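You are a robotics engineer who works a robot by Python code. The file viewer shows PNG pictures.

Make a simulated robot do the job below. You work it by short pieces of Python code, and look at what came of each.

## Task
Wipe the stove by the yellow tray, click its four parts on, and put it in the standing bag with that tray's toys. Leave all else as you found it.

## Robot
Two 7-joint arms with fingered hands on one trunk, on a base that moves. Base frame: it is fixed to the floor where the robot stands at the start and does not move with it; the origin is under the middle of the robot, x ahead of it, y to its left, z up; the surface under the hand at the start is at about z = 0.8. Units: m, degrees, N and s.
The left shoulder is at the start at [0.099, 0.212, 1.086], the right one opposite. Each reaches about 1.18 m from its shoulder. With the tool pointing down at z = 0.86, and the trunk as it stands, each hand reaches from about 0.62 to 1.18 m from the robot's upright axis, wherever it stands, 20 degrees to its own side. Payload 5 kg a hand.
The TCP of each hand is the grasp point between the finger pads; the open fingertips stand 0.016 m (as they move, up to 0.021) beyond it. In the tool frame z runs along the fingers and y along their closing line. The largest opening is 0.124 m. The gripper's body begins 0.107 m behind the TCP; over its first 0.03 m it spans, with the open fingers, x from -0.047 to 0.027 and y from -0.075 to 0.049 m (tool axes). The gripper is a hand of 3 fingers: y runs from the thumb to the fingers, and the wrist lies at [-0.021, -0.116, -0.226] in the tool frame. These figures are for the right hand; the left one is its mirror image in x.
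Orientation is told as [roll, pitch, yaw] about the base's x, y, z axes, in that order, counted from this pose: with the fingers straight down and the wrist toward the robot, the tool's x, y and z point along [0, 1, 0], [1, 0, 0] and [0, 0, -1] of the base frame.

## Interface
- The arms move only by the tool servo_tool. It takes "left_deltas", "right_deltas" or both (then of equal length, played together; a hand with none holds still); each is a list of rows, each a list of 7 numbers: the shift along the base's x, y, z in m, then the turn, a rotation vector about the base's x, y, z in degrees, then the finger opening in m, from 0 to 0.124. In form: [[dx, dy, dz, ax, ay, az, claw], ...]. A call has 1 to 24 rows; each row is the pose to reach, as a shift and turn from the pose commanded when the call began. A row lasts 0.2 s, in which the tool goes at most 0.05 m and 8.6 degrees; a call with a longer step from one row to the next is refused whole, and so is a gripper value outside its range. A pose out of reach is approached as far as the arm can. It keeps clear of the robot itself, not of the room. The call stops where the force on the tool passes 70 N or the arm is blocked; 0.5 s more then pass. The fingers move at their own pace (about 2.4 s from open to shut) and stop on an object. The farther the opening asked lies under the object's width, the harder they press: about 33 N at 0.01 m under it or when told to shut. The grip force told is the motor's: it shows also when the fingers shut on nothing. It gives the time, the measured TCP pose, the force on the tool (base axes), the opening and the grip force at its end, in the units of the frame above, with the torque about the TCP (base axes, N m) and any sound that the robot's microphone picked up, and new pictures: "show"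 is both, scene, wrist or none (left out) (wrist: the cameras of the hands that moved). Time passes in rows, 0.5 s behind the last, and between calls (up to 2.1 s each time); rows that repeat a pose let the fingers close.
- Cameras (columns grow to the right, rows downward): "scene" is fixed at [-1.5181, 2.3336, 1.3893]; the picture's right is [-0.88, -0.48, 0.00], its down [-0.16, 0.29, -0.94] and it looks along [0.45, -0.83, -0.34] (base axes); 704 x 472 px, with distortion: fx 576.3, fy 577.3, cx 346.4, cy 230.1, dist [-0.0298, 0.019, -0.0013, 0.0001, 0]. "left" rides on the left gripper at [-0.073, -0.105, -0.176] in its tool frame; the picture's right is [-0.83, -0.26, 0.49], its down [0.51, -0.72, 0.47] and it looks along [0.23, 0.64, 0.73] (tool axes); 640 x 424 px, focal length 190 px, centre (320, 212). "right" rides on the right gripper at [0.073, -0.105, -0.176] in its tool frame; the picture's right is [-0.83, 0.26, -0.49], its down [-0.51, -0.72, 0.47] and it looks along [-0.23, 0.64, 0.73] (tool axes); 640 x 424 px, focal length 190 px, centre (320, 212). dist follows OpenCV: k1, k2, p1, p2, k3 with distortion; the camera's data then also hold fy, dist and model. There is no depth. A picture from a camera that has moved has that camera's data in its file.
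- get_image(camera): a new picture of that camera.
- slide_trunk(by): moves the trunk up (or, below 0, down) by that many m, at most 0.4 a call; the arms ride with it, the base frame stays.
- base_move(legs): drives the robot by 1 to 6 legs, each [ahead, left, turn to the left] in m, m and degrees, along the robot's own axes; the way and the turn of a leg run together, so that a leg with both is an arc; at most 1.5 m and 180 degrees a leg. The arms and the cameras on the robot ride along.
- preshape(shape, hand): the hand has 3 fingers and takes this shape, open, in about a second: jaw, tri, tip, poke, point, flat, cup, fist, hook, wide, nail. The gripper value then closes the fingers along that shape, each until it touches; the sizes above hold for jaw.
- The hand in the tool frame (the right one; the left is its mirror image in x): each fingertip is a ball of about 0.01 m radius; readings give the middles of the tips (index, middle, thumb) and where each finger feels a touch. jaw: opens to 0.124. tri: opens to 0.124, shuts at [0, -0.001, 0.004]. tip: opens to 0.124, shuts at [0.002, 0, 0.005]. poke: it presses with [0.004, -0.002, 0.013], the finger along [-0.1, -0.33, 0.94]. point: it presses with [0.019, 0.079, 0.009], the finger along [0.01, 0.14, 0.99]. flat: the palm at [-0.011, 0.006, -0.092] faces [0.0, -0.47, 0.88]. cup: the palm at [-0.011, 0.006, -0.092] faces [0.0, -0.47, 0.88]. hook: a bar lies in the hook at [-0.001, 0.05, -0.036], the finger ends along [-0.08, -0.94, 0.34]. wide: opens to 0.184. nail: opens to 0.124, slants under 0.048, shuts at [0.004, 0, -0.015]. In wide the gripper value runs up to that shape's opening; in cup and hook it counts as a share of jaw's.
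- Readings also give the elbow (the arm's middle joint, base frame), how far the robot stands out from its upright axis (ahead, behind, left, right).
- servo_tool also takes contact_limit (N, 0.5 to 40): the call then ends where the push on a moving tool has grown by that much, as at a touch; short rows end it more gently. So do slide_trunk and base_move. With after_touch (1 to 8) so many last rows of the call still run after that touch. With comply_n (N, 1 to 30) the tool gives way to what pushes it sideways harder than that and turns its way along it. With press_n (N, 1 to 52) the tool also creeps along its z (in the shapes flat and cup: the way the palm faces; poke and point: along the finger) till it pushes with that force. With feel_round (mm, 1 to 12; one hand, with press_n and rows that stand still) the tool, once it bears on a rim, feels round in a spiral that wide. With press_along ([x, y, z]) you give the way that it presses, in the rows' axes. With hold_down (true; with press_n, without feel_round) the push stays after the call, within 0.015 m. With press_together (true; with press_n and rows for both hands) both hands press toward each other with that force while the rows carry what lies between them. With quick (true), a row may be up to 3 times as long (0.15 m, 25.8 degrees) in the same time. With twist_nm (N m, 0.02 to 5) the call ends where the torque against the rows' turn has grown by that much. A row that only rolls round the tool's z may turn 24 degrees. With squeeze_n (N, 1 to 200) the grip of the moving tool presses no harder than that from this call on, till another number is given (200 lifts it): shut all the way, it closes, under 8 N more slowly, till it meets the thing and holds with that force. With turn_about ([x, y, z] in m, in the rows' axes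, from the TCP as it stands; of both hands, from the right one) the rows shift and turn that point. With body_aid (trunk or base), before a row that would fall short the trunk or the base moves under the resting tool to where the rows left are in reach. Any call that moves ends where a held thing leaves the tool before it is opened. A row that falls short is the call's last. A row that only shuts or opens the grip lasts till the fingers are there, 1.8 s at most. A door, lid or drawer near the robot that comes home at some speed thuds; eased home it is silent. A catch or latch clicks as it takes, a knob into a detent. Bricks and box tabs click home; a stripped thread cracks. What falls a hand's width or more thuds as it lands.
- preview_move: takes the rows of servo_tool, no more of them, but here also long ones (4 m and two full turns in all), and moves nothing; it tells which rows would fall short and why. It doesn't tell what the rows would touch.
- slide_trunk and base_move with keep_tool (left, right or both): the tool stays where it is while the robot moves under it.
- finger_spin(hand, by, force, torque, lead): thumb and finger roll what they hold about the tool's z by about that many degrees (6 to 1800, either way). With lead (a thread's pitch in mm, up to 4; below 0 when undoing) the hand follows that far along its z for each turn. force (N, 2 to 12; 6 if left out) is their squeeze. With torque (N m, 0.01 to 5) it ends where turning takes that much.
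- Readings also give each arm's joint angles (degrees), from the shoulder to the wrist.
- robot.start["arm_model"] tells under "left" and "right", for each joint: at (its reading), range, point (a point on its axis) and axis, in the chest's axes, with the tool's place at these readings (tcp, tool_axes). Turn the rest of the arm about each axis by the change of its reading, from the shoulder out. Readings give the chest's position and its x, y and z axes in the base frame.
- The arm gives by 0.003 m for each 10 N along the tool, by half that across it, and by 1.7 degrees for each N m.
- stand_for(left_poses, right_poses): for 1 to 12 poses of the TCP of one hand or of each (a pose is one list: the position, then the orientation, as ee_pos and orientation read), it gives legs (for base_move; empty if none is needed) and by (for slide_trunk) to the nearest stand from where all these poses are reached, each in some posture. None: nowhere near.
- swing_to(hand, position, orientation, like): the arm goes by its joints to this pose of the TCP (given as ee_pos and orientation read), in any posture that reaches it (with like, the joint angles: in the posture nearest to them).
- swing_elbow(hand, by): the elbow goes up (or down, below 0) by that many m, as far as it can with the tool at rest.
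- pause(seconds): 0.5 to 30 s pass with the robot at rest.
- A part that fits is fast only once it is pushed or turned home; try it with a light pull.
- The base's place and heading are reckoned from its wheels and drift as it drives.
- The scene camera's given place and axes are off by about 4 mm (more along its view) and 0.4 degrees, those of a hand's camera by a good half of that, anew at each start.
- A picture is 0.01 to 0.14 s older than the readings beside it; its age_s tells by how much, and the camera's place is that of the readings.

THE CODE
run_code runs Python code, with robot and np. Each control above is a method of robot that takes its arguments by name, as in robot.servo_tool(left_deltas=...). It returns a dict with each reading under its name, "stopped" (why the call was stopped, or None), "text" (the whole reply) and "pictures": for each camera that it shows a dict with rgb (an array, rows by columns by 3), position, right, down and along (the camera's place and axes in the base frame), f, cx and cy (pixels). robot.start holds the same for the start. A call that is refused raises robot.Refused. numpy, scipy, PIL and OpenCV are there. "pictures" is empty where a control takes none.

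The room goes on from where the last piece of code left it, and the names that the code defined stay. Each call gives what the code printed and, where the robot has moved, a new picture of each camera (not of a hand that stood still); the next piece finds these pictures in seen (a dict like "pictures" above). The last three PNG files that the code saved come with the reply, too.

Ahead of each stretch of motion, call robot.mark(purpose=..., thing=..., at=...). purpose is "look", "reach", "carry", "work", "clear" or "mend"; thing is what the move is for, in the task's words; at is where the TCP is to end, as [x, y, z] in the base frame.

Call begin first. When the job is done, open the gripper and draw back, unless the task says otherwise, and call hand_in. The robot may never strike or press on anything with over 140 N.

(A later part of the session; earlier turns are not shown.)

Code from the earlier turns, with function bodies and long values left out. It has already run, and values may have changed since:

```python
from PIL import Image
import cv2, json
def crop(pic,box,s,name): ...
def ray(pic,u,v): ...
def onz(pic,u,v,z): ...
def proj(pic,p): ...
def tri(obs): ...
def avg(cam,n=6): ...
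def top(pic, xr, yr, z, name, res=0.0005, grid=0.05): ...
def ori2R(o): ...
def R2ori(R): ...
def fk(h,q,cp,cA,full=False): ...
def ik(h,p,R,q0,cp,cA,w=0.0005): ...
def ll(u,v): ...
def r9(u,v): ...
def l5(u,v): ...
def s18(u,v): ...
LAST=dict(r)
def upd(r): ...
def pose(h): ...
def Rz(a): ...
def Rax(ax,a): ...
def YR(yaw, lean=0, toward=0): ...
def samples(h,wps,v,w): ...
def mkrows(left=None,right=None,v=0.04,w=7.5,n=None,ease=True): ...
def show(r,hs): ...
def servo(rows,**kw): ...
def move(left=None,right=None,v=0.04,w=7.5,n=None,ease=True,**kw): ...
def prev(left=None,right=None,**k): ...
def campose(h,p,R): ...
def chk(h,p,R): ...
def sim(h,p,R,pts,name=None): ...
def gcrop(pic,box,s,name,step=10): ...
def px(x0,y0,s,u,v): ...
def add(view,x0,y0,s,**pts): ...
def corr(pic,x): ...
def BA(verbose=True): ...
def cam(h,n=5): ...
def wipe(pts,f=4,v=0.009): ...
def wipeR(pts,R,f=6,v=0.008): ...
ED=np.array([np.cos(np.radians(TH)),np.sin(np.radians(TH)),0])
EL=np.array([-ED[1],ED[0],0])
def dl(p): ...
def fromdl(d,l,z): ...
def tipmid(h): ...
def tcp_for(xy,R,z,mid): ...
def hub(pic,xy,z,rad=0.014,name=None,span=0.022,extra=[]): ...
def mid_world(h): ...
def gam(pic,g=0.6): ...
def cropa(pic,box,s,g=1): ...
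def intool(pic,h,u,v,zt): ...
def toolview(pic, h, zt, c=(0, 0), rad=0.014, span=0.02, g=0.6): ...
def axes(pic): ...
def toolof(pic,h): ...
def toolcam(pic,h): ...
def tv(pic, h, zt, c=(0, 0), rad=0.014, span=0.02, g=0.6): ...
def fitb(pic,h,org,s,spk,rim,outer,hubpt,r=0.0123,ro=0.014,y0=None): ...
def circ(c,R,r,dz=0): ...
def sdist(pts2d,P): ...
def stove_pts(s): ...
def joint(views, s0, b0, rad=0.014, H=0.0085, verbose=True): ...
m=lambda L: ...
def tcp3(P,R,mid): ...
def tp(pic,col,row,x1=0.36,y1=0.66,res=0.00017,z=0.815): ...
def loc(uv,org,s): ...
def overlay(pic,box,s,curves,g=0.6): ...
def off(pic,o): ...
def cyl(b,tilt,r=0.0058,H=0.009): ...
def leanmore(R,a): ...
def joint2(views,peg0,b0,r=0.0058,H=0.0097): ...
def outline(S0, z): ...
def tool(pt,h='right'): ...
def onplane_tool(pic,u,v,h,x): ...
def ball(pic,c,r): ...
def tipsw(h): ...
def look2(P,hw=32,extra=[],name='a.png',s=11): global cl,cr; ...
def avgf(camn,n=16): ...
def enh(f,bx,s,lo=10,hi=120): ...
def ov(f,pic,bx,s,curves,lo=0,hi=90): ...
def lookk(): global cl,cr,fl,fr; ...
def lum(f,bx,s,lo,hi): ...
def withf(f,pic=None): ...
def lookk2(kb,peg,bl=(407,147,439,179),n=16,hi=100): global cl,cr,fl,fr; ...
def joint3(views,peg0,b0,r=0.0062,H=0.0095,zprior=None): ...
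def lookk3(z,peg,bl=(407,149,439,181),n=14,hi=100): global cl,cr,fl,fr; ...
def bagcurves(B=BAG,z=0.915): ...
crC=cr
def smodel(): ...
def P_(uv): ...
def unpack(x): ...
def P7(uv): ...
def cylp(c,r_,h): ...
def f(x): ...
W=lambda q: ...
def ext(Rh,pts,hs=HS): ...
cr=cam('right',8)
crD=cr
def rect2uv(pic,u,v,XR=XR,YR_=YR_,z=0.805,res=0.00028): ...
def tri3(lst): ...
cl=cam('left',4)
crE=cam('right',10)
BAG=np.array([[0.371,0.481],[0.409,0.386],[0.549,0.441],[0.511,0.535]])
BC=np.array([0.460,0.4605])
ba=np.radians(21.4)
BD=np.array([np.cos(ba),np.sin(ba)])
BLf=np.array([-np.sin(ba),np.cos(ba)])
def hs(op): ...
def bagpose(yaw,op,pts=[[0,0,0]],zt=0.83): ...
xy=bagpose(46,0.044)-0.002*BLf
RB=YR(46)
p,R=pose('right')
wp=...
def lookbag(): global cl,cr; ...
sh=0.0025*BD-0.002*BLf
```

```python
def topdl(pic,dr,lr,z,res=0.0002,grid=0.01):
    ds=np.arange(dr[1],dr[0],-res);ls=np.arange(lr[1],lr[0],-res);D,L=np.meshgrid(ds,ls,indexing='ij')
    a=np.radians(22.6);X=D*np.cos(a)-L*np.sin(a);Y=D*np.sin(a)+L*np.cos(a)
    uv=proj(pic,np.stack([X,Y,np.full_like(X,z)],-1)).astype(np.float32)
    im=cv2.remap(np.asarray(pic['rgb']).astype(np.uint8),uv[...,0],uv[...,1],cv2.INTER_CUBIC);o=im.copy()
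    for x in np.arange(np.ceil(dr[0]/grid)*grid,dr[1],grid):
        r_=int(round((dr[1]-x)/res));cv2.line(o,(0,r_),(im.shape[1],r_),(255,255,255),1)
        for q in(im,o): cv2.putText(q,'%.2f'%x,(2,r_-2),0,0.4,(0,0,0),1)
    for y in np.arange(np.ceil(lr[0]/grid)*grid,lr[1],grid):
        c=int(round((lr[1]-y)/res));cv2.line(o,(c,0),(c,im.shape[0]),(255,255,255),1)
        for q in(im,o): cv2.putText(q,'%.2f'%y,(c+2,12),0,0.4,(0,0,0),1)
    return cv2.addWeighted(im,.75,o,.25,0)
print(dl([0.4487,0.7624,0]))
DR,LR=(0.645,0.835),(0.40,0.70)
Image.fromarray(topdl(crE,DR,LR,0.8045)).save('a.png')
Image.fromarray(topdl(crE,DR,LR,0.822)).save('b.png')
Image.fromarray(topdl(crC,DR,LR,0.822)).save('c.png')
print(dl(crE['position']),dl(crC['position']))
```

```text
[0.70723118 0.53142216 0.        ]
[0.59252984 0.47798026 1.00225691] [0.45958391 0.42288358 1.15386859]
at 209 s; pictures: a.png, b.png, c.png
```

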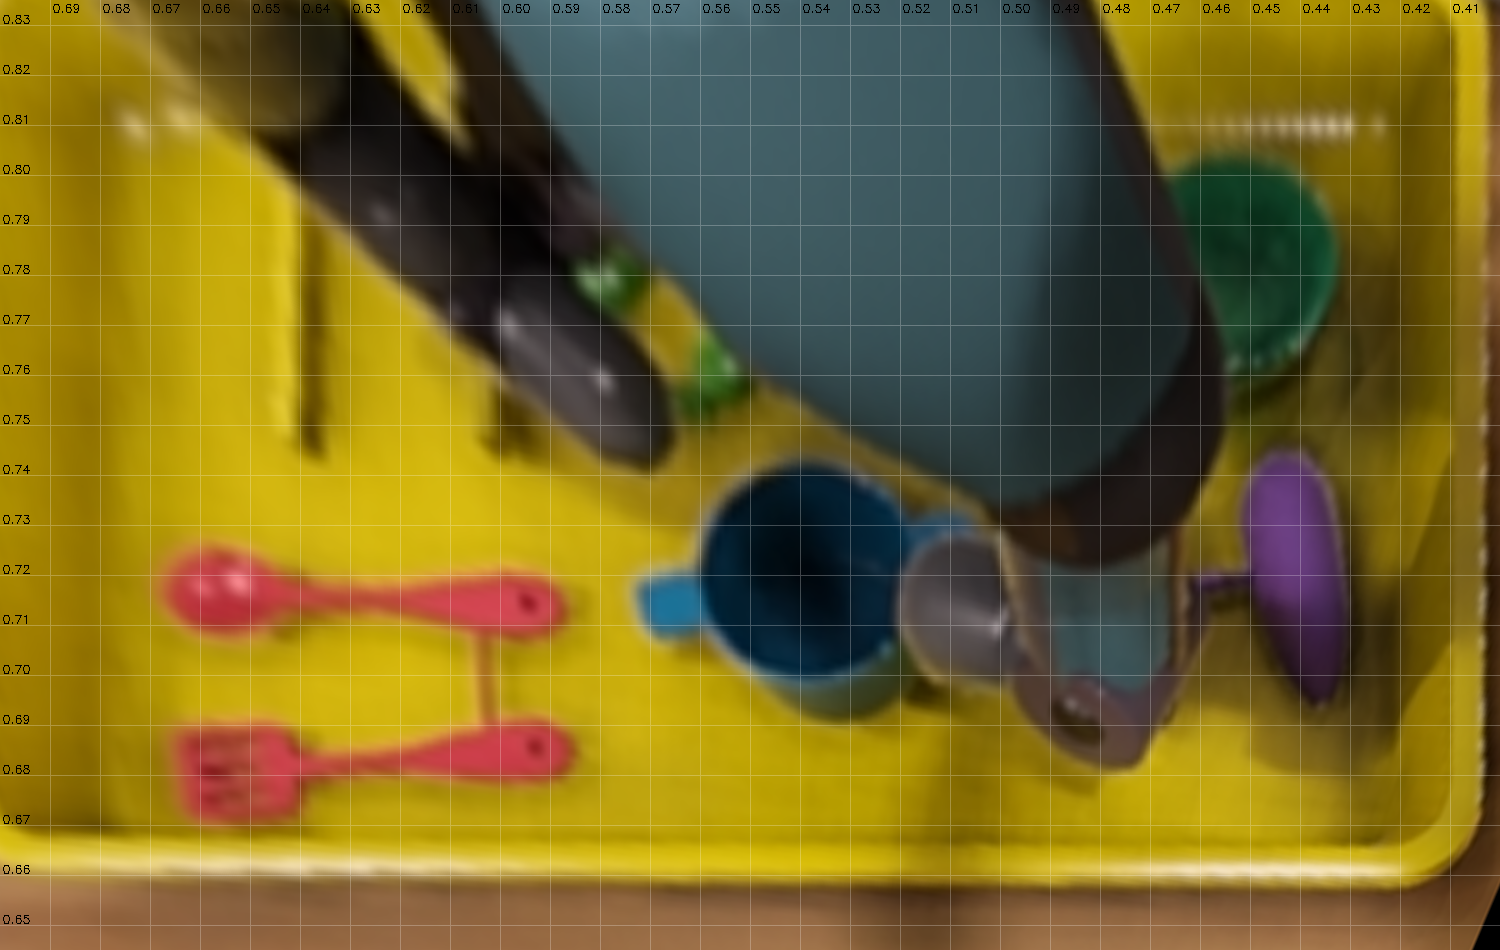

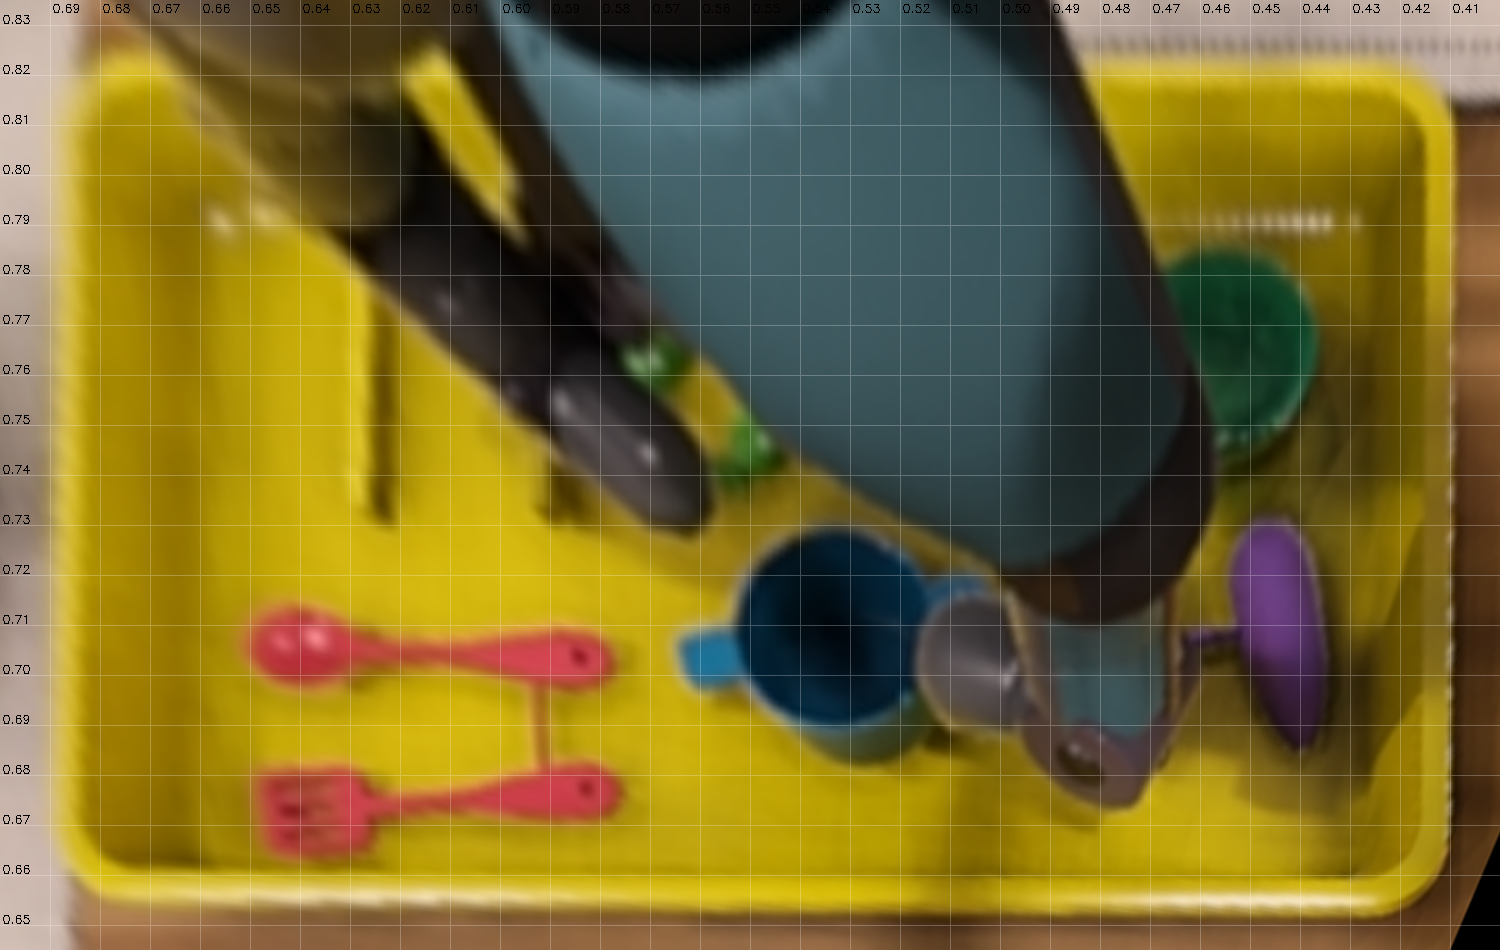

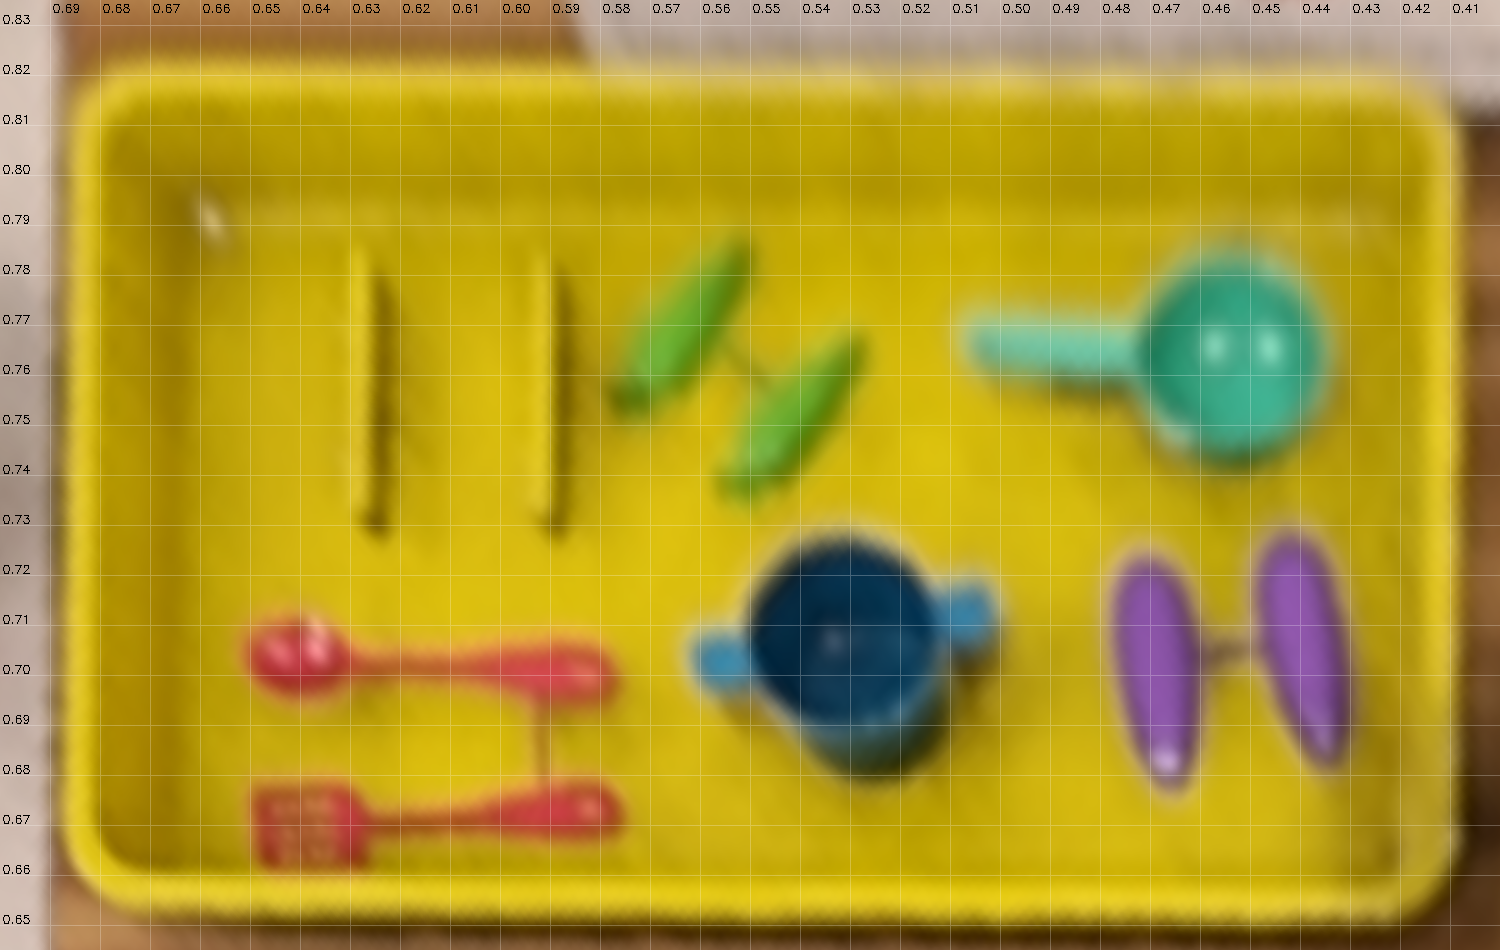

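```python
p,R=pose('right')
SP=fromdl(0.699,0.6022,0.804);RS=YR(109)
MID2=np.array([0.0038,-0.0008,-0.015])
T=tcp_for(SP[:2],RS,0.811,MID2);print(SP,T)
robot.mark(purpose="reach",thing="red spoon and spatula (a toy of the yellow tray)",at=[T[0],T[1],0.797])
s_=-0.002*BD
wp=[(p+[0,0,0.022],R,0.044),(p+[s_[0],s_[1],0.05],R,0.035),(p+[s_[0],s_[1],0.108],R,0.02),([0.458,0.49,0.948],YR(51),0.016),([0.44,0.65,0.93],YR(80),0.016),([T[0]+0.005,T[1]-0.04,0.865],YR(104),0.016),(T+[0,0,0.02],RS,0.016),(T,RS,0.016)]
prev(right=wp,v=0.035,w=7)
r=move(right=wp,v=0.035,w=7)
print(LAST['right_fingertips'])
def lookT(c,z=0.8045,span=0.035,name='a.png'):
    global cl,cr
    cr=cam('right',8);cl=cam('left',4);tw=tipsw('right');res=0.0001;q=dl(c)
    dr=(q[0]-span,q[0]+span);lr=(q[1]-span,q[1]+span);im=topdl(gam(cr,0.8),dr,lr,z,res=res,grid=0.01).copy()
    for t,rad in((tw[0],0.0098),(tw[2],0.0112)):
        t=dl(t);cv2.circle(im,(int((lr[1]-t[1])/res),int((dr[1]-t[0])/res)),int(rad/res),(0,0,255),1);cv2.circle(im,(int((lr[1]-t[1])/res),int((dr[1]-t[0])/res)),3,(0,0,255),-1)
    u,v=proj(cr,(tw[0]+tw[2])/2).round().astype(int);bx=(u-44,v-44,u+44,v+44)
    im2=overlay(cr,bx,8,[(ball(cr,tw[0],0.0098),(255,0,0)),(ball(cr,tw[2],0.0112),(255,0,0))],0.8)
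    h=min(len(im),len(im2));Image.fromarray(np.hstack([im[:h],im2[:h]])).save(name)
    print('tips dl',np.round([dl(tw[0]),dl(tw[2]),dl((tw[0]+tw[2])/2)],4))
lookT(SP)
Image.fromarray(overlay(cl,(370,0,600,130),5,bagcurves(BAG,0.912),1.3)).save('b.png')
```

```text
[0.4139013  0.82457962 0.804     ] [0.41723381 0.8265732  0.811     ]
every row is in reach
right fingertips at the last pose, as now bent (base frame): [[0.404, 0.855, 0.825], [0.431, 0.826, 0.869], [0.425, 0.793, 0.827]]
t 213.2 stopped: None
  right [0.4185, 0.8242, 0.8107] [0.1, 0.2, 109.1] F [-0.5, 0.6, 0.5] T [0.05, -0.01, 0.04] open 0.0163 grip 0.1 elbow [0.2642, 0.3366, 0.9934] q [114.7, 2.1, -68.7, 48.9, 93.1, -70.8, -46.1]
  > right joints allow a turn about the tool's z of: [130.0, -20.0]
[[0.0052, 0.0182, -0.0148], [-0.0127, -0.0034, -0.0568], [0.003, -0.0185, -0.0163]]
tips dl [[0.699  0.6186 0.8254]
 [0.699  0.5819 0.8271]
 [0.699  0.6002 0.8263]]
at 213 s; pictures: scene, right, a.png, b.png
```

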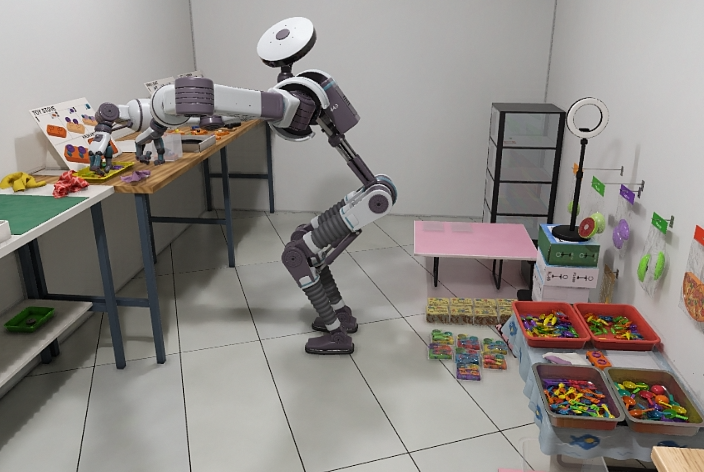

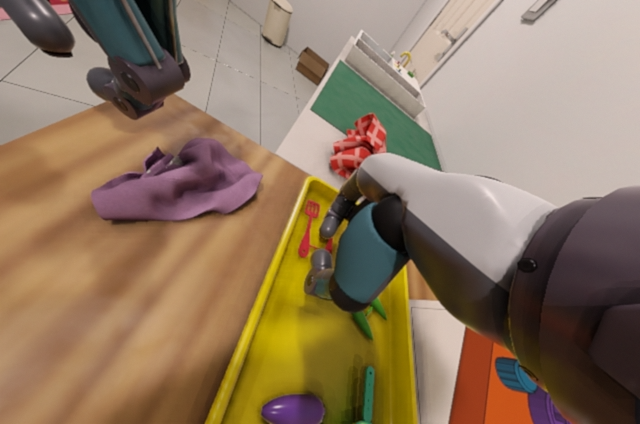

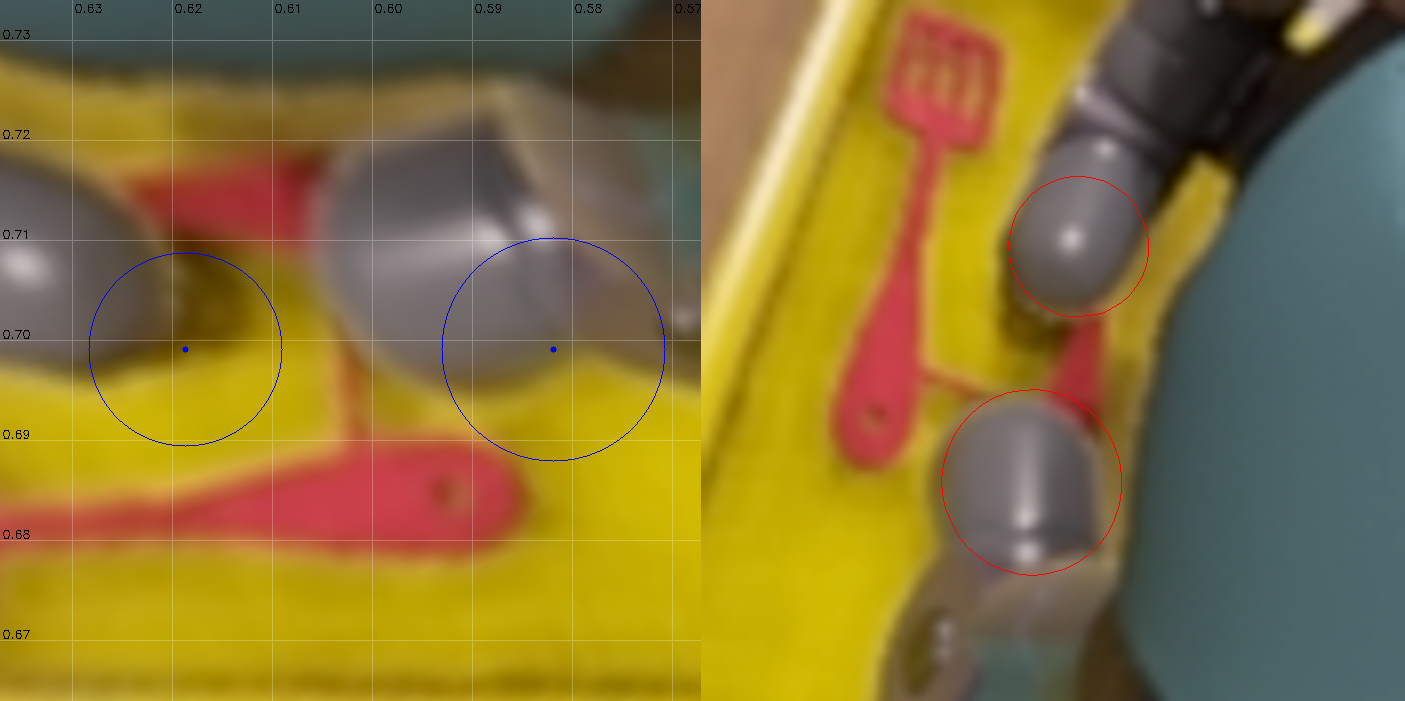

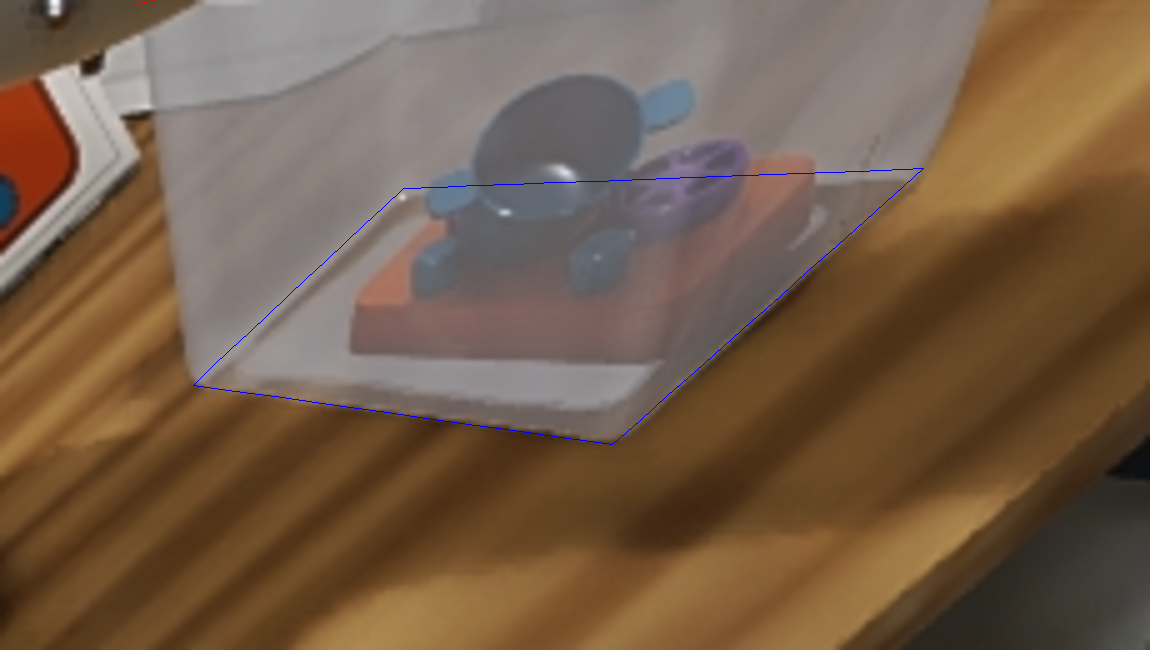

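```python
sh=0.002*np.array(EL[:2])+0.0003*np.array(ED[:2])
r=servo({'right_deltas':[[sh[0],sh[1],-0.006,0,0,0,0.016],[sh[0],sh[1],-0.0115,0,0,0,0.016]]})
r=servo({'right_deltas':[[0,0,0,0,0,0,0.016]]*3},press_n=3,press_along=[0,0,-1])
print(LAST['right_fingertips'])
lookT(SP)
```

```text
t 214.0 stopped: None
  right [0.4178, 0.8272, 0.7998] [0.0, 0.2, 109.1] F [-0.1, -0.8, -0.3] T [0.0, 0.02, -0.01] open 0.0163 grip 0.0 elbow [0.2663, 0.3383, 0.9859] q [114.1, 1.7, -68.7, 48.2, 92.7, -70.3, -46.8]
  > right joints allow a turn about the tool's z of: [120.0, -20.0]
t 214.8 stopped: None
  right [0.4175, 0.8261, 0.7973] [0.0, 0.1, 109.1] F [0.3, 0.8, 3.2] T [0.02, 0.02, -0.01] open 0.0165 grip 0.0 elbow [0.2637, 0.3372, 0.9888] q [113.9, 1.7, -68.6, 48.1, 92.7, -70.2, -46.9]
  > left_mean force: [0.04, 0.1, 0.13]
  > right_mean force: [0.42, 0.45, 0.89]
  > right_touch: [[0.0099, 0.0122, -0.005], -, -]
  > right joints allow a turn about the tool's z of: [120.0, -20.0]
[[0.0052, 0.0182, -0.0148], [-0.0127, -0.0034, -0.0568], [0.003, -0.0185, -0.0163]]
tips dl [[0.6988 0.6207 0.8121]
 [0.6988 0.584  0.8136]
 [0.6988 0.6023 0.8129]]
at 215 s; pictures: scene, right, a.png
```

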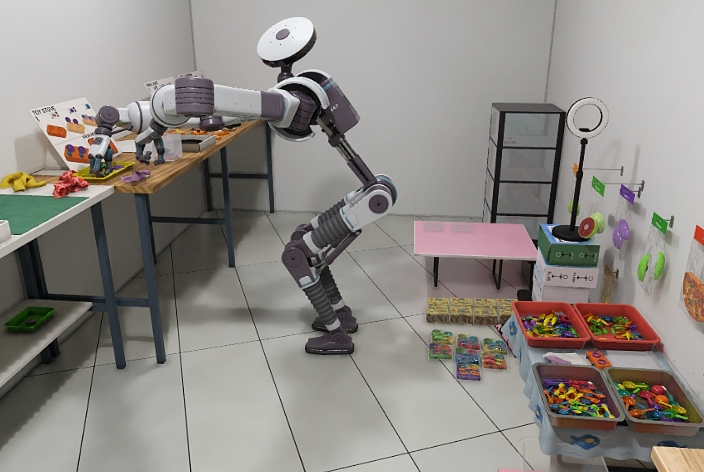

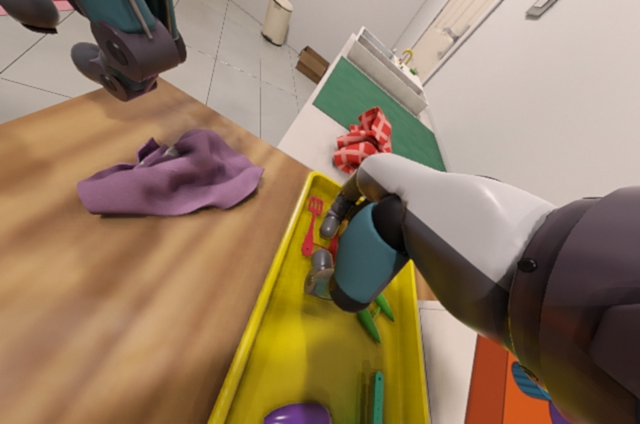

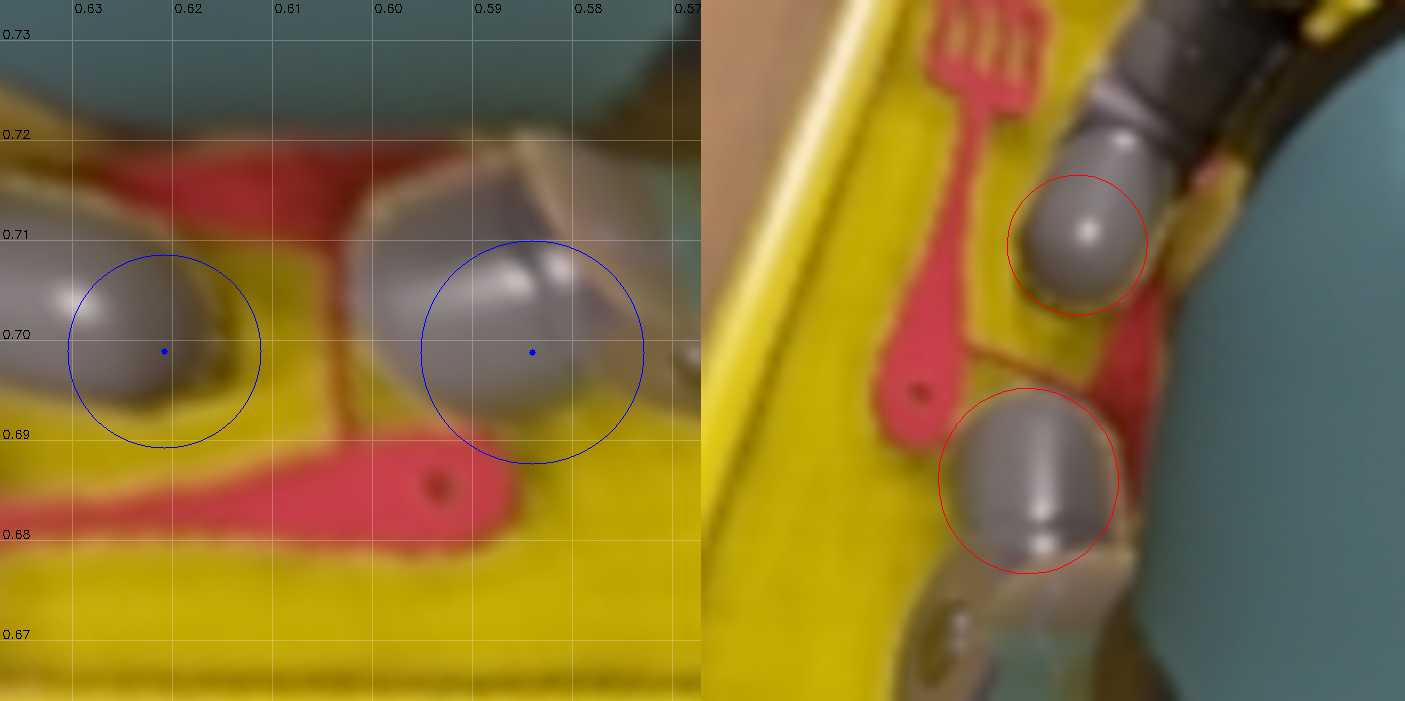

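```python
r=servo({'right_deltas':[[0,0,0,0,0,0,0.0]]*3},press_n=3,press_along=[0,0,-1],squeeze_n=5)
print(LAST['right_fingertips'])
lookT(SP)
```

```text
t 216.5 stopped: None
  right [0.4174, 0.8261, 0.7975] [0.0, 0.1, 109.1] F [0.2, 0.2, 3.4] T [0.0, 0.05, -0.02] open 0.0 grip 4.7 elbow [0.2613, 0.3401, 0.9903] q [113.9, 1.6, -68.6, 48.1, 92.7, -70.2, -46.9]
  > left_mean force: [-0.12, 0.07, 0.2]
  > right_mean force: [0.15, 0.74, 3.13]
  > right joints allow a turn about the tool's z of: [120.0, -20.0]
[[0.0061, 0.0064, -0.0152], [-0.0139, -0.0046, -0.0632], [0.0026, -0.0103, -0.017]]
tips dl [[0.6971 0.609  0.8127]
 [0.6996 0.5922 0.8145]
 [0.6984 0.6006 0.8136]]
at 216 s; pictures: scene, right, a.png
```

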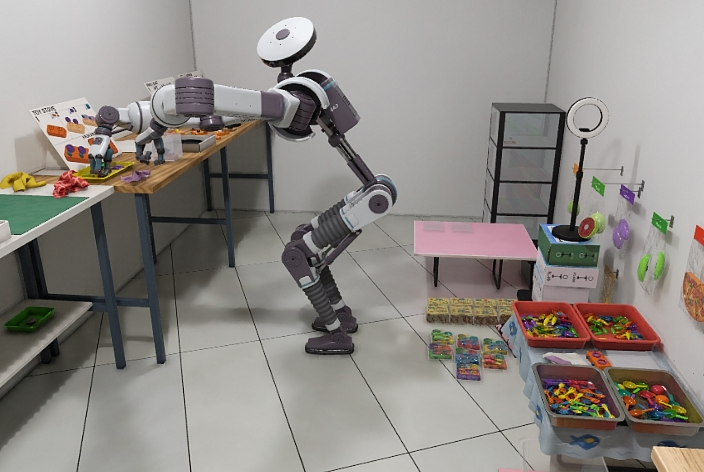

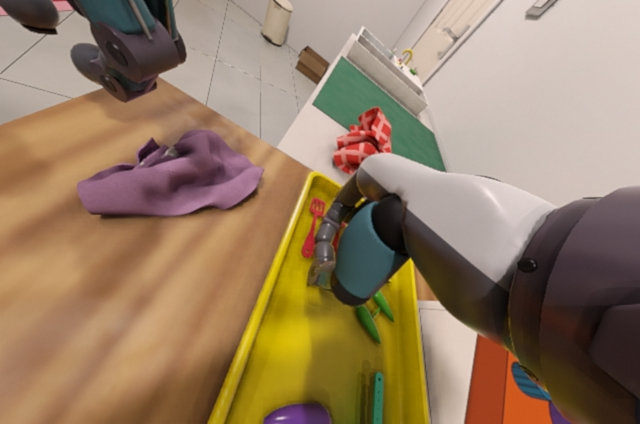

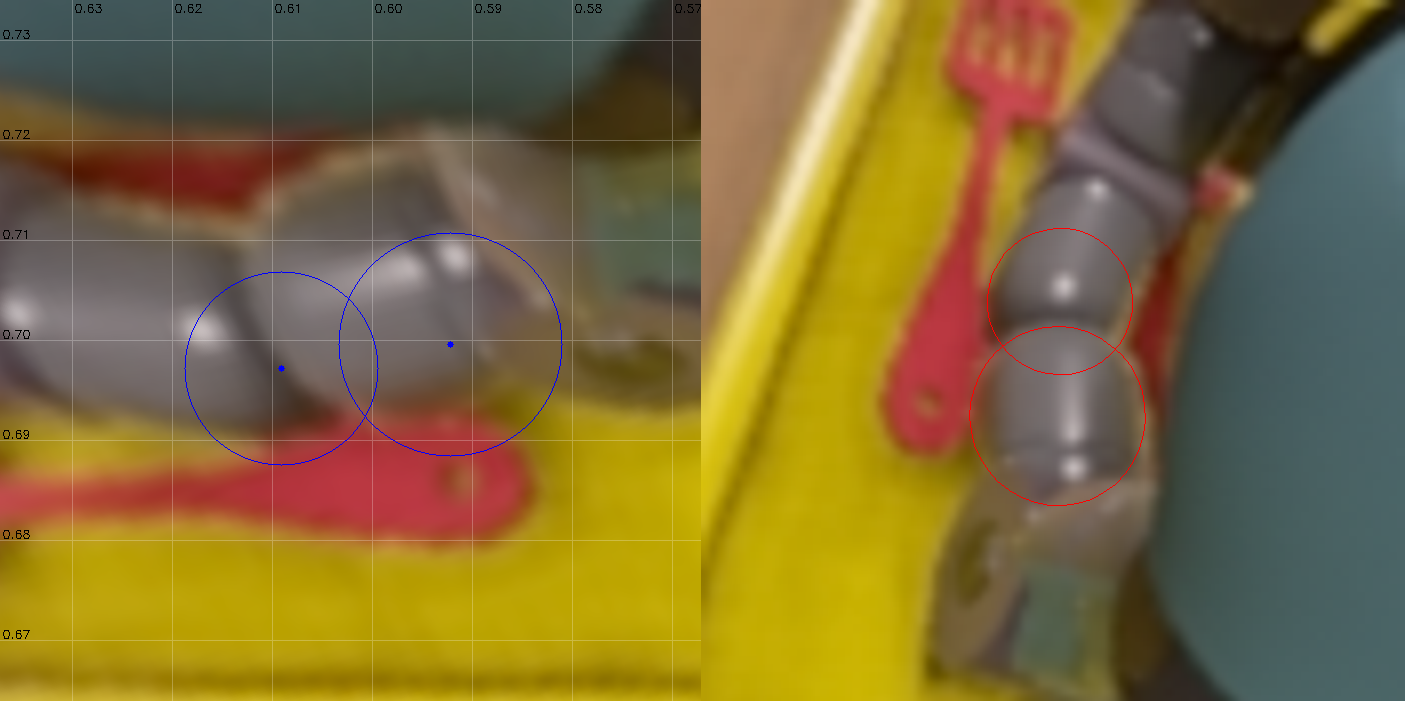

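```python
cr_before=cr
p,R=pose('right')
robot.mark(purpose="carry",thing="red spoon and spatula (into the standing bag)",at=[0.46,0.46,0.86])
r=servo({'right_deltas':[[0,0,z,0,0,0,0] for z in(0.004,0.011,0.019)]})
print(LAST['right_fingertips'])
cr=cam('right',6)
bx=(270,170,380,300)
Image.fromarray(np.hstack([cropa(cr_before,bx,6,0.8),cropa(cr,bx,6,0.8)])).save('a.png')
```

```text
t 217.5 stopped: None
  right [0.4194, 0.8268, 0.8157] [-0.2, 0.3, 109.2] F [0.2, 0.0, -0.1] T [0.01, -0.02, 0.03] open 0.0 grip 4.9 elbow [0.266, 0.3377, 0.9937] q [114.9, 1.7, -68.0, 48.6, 92.6, -71.2, -46.0]
  > right joints allow a turn about the tool's z of: [140.0, -20.0]
[[0.0076, 0.0065, -0.0135], [-0.0129, -0.0027, -0.0692], [0.0026, -0.0103, -0.017]]
at 218 s; pictures: scene, right, a.png
```

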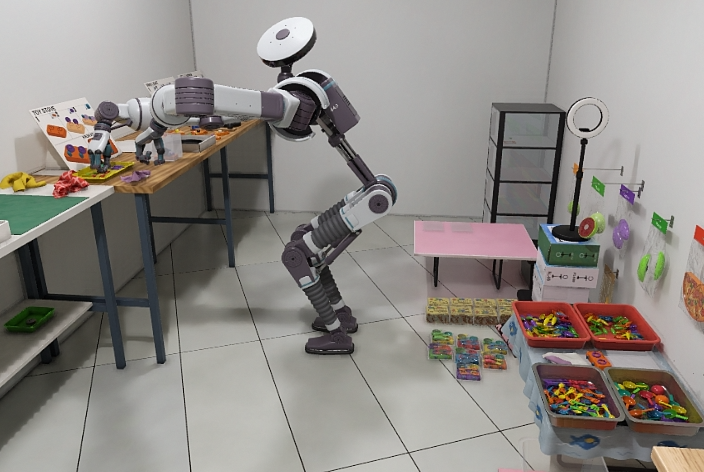

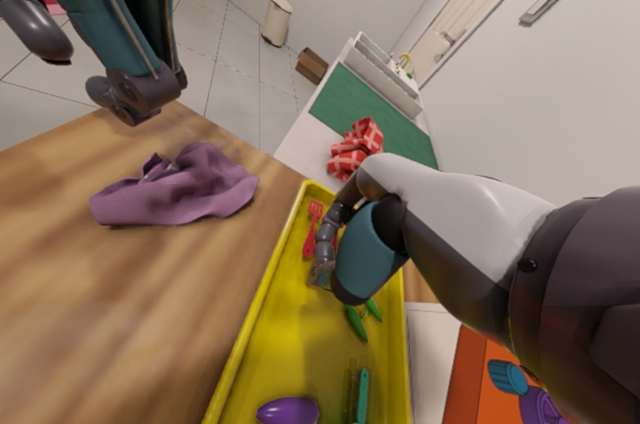

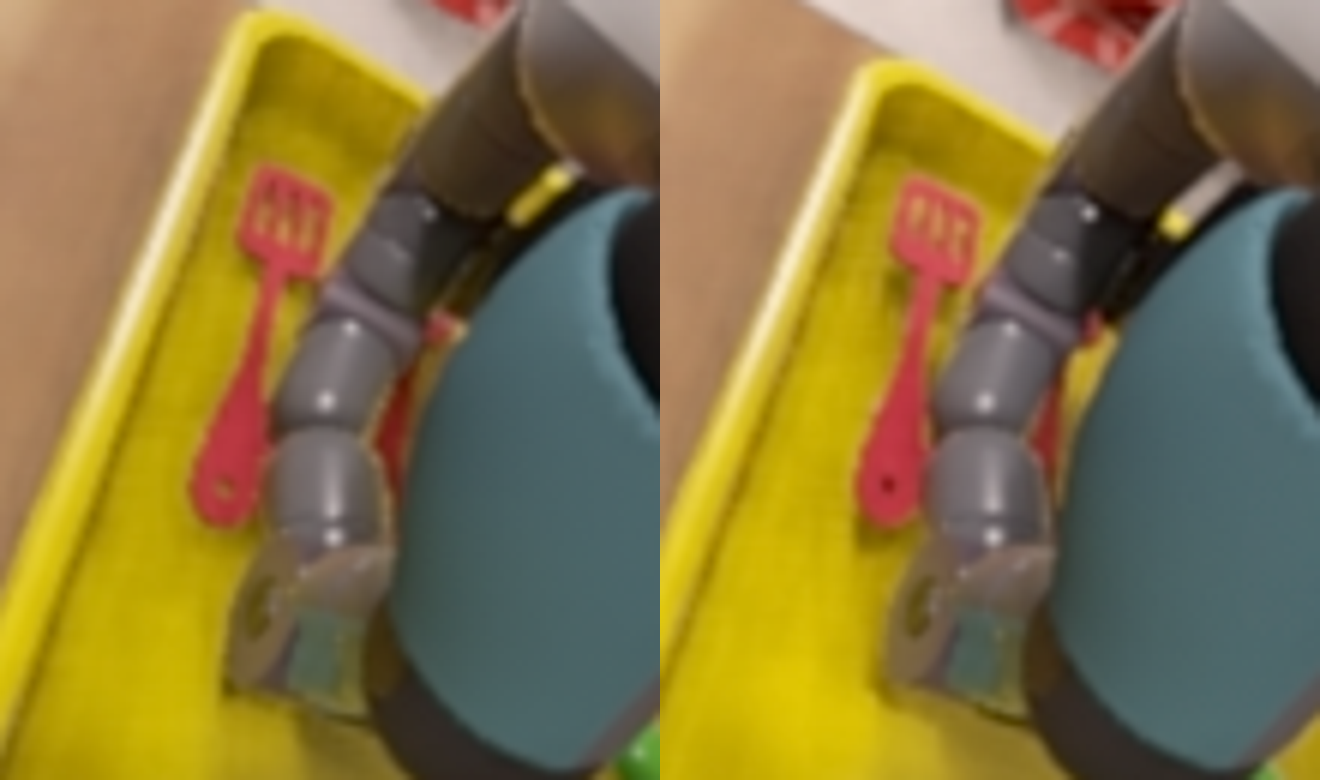

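```python
p,R=pose('right')
pts=[[0.034,0.064,-0.003],[-0.02,0.064,-0.003],[0.026,-0.02,-0.003],[-0.018,-0.02,-0.003]]
xy=bagpose(17,0.016,pts,zt=0.855);RB=YR(17)
xy=xy+0.006*BLf
wp=[(p+[0,-0.003,0.03],R,0),(p+[0.004,-0.04,0.09],YR(98),0),([0.44,0.66,0.965],YR(65),0),([xy[0],xy[1]+0.05,0.985],YR(25),0),([*xy,0.975],RB,0),([*xy,0.95],RB,0),([*xy,0.912],RB,0)]
r=move(right=wp,v=0.028,w=6.5)
print(LAST['right_fingertips'])
lookbag()
```

```text
yaw 17 size [0.131 0.06 ] xy [0.459 0.461]
t 221.9 stopped: None
  right [0.4539, 0.4675, 0.9113] [0.2, 0.1, 16.8] F [-0.7, -0.2, 0.2] T [-0.04, 0.02, 0.03] open 0.0 grip 5.7 elbow [0.2917, -0.0131, 1.0481] q [119.8, 45.7, -74.3, 110.3, 55.0, -87.6, 66.9]
  > right joints allow a turn about the tool's z of: [130.0, -220.0]
[[0.0076, 0.0065, -0.0135], [-0.0129, -0.0027, -0.0692], [0.0026, -0.0103, -0.017]]
at 222 s; pictures: scene, right, a.png, b.png
```

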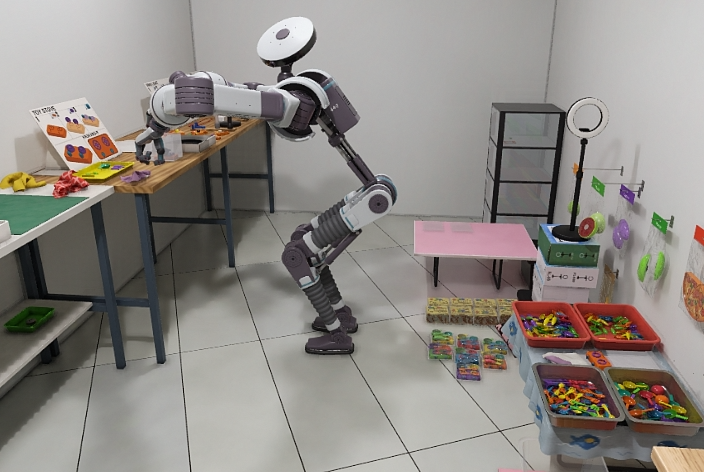

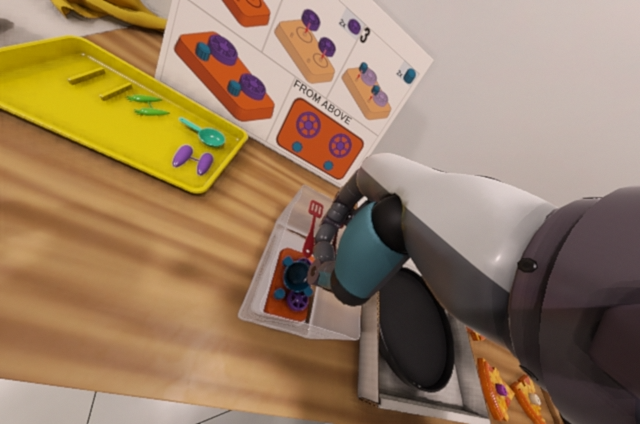

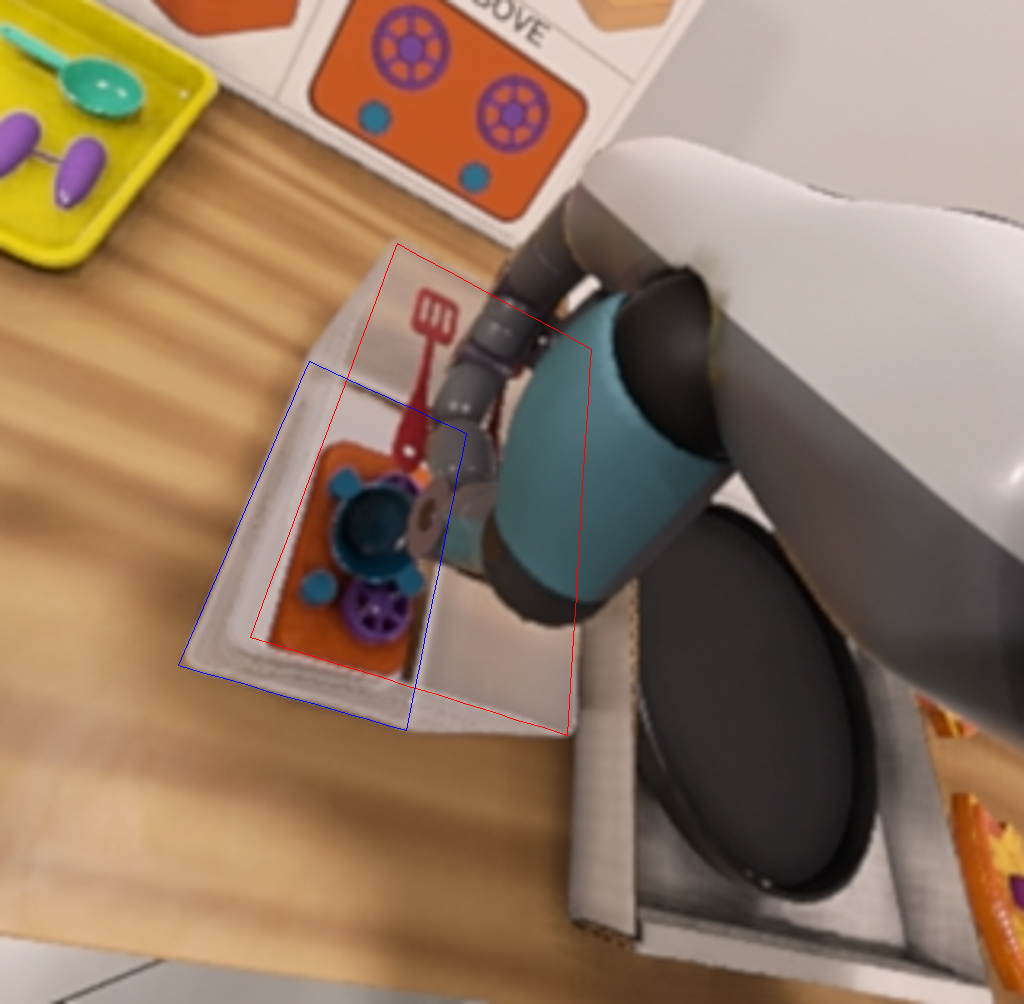

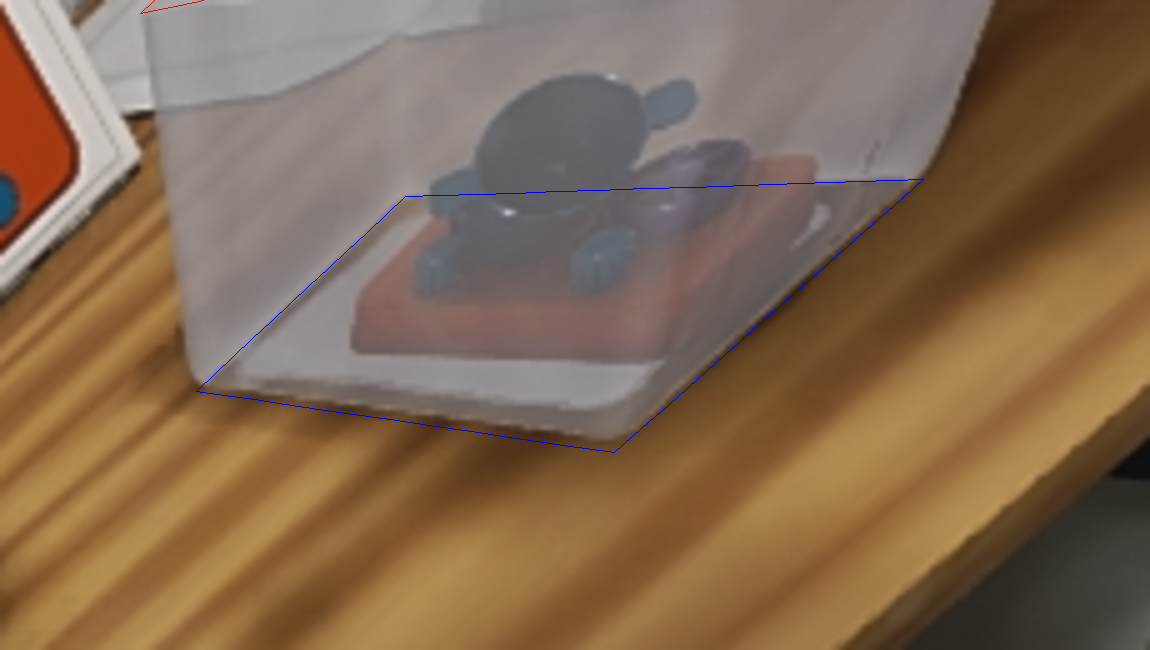

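```python
sh=0.002*BD
rows=[[sh[0]*.5,sh[1]*.5,-0.016,0,0,0,0]]+[[sh[0],sh[1],z,0,0,0,0] for z in(-0.036,-0.052,-0.06)]+[[sh[0],sh[1],-0.06,0,0,0,0.016]]*2
r=servo({'right_deltas':rows})
print(LAST['right_fingertips'])
crH2=cr
lookbag()
```

```text
t 223.8 stopped: None
  right [0.4562, 0.468, 0.8509] [0.2, 0.0, 16.8] F [-0.2, -1.0, -0.7] T [-0.02, -0.01, -0.01] open 0.0146 grip 0.0 elbow [0.2832, -0.0222, 1.0206] q [115.5, 46.1, -76.3, 110.5, 50.5, -83.9, 68.4]
  > left_mean force: [0.24, 0.33, 0.26]
  > right_mean force: [0.01, 0.17, -0.48]
  > right joints allow a turn about the tool's z of: [110.0, -220.0]
[[0.0052, 0.0179, -0.0137], [-0.0127, -0.0039, -0.0571], [0.0032, -0.0187, -0.0166]]
at 224 s; pictures: scene, right, a.png, b.png
```

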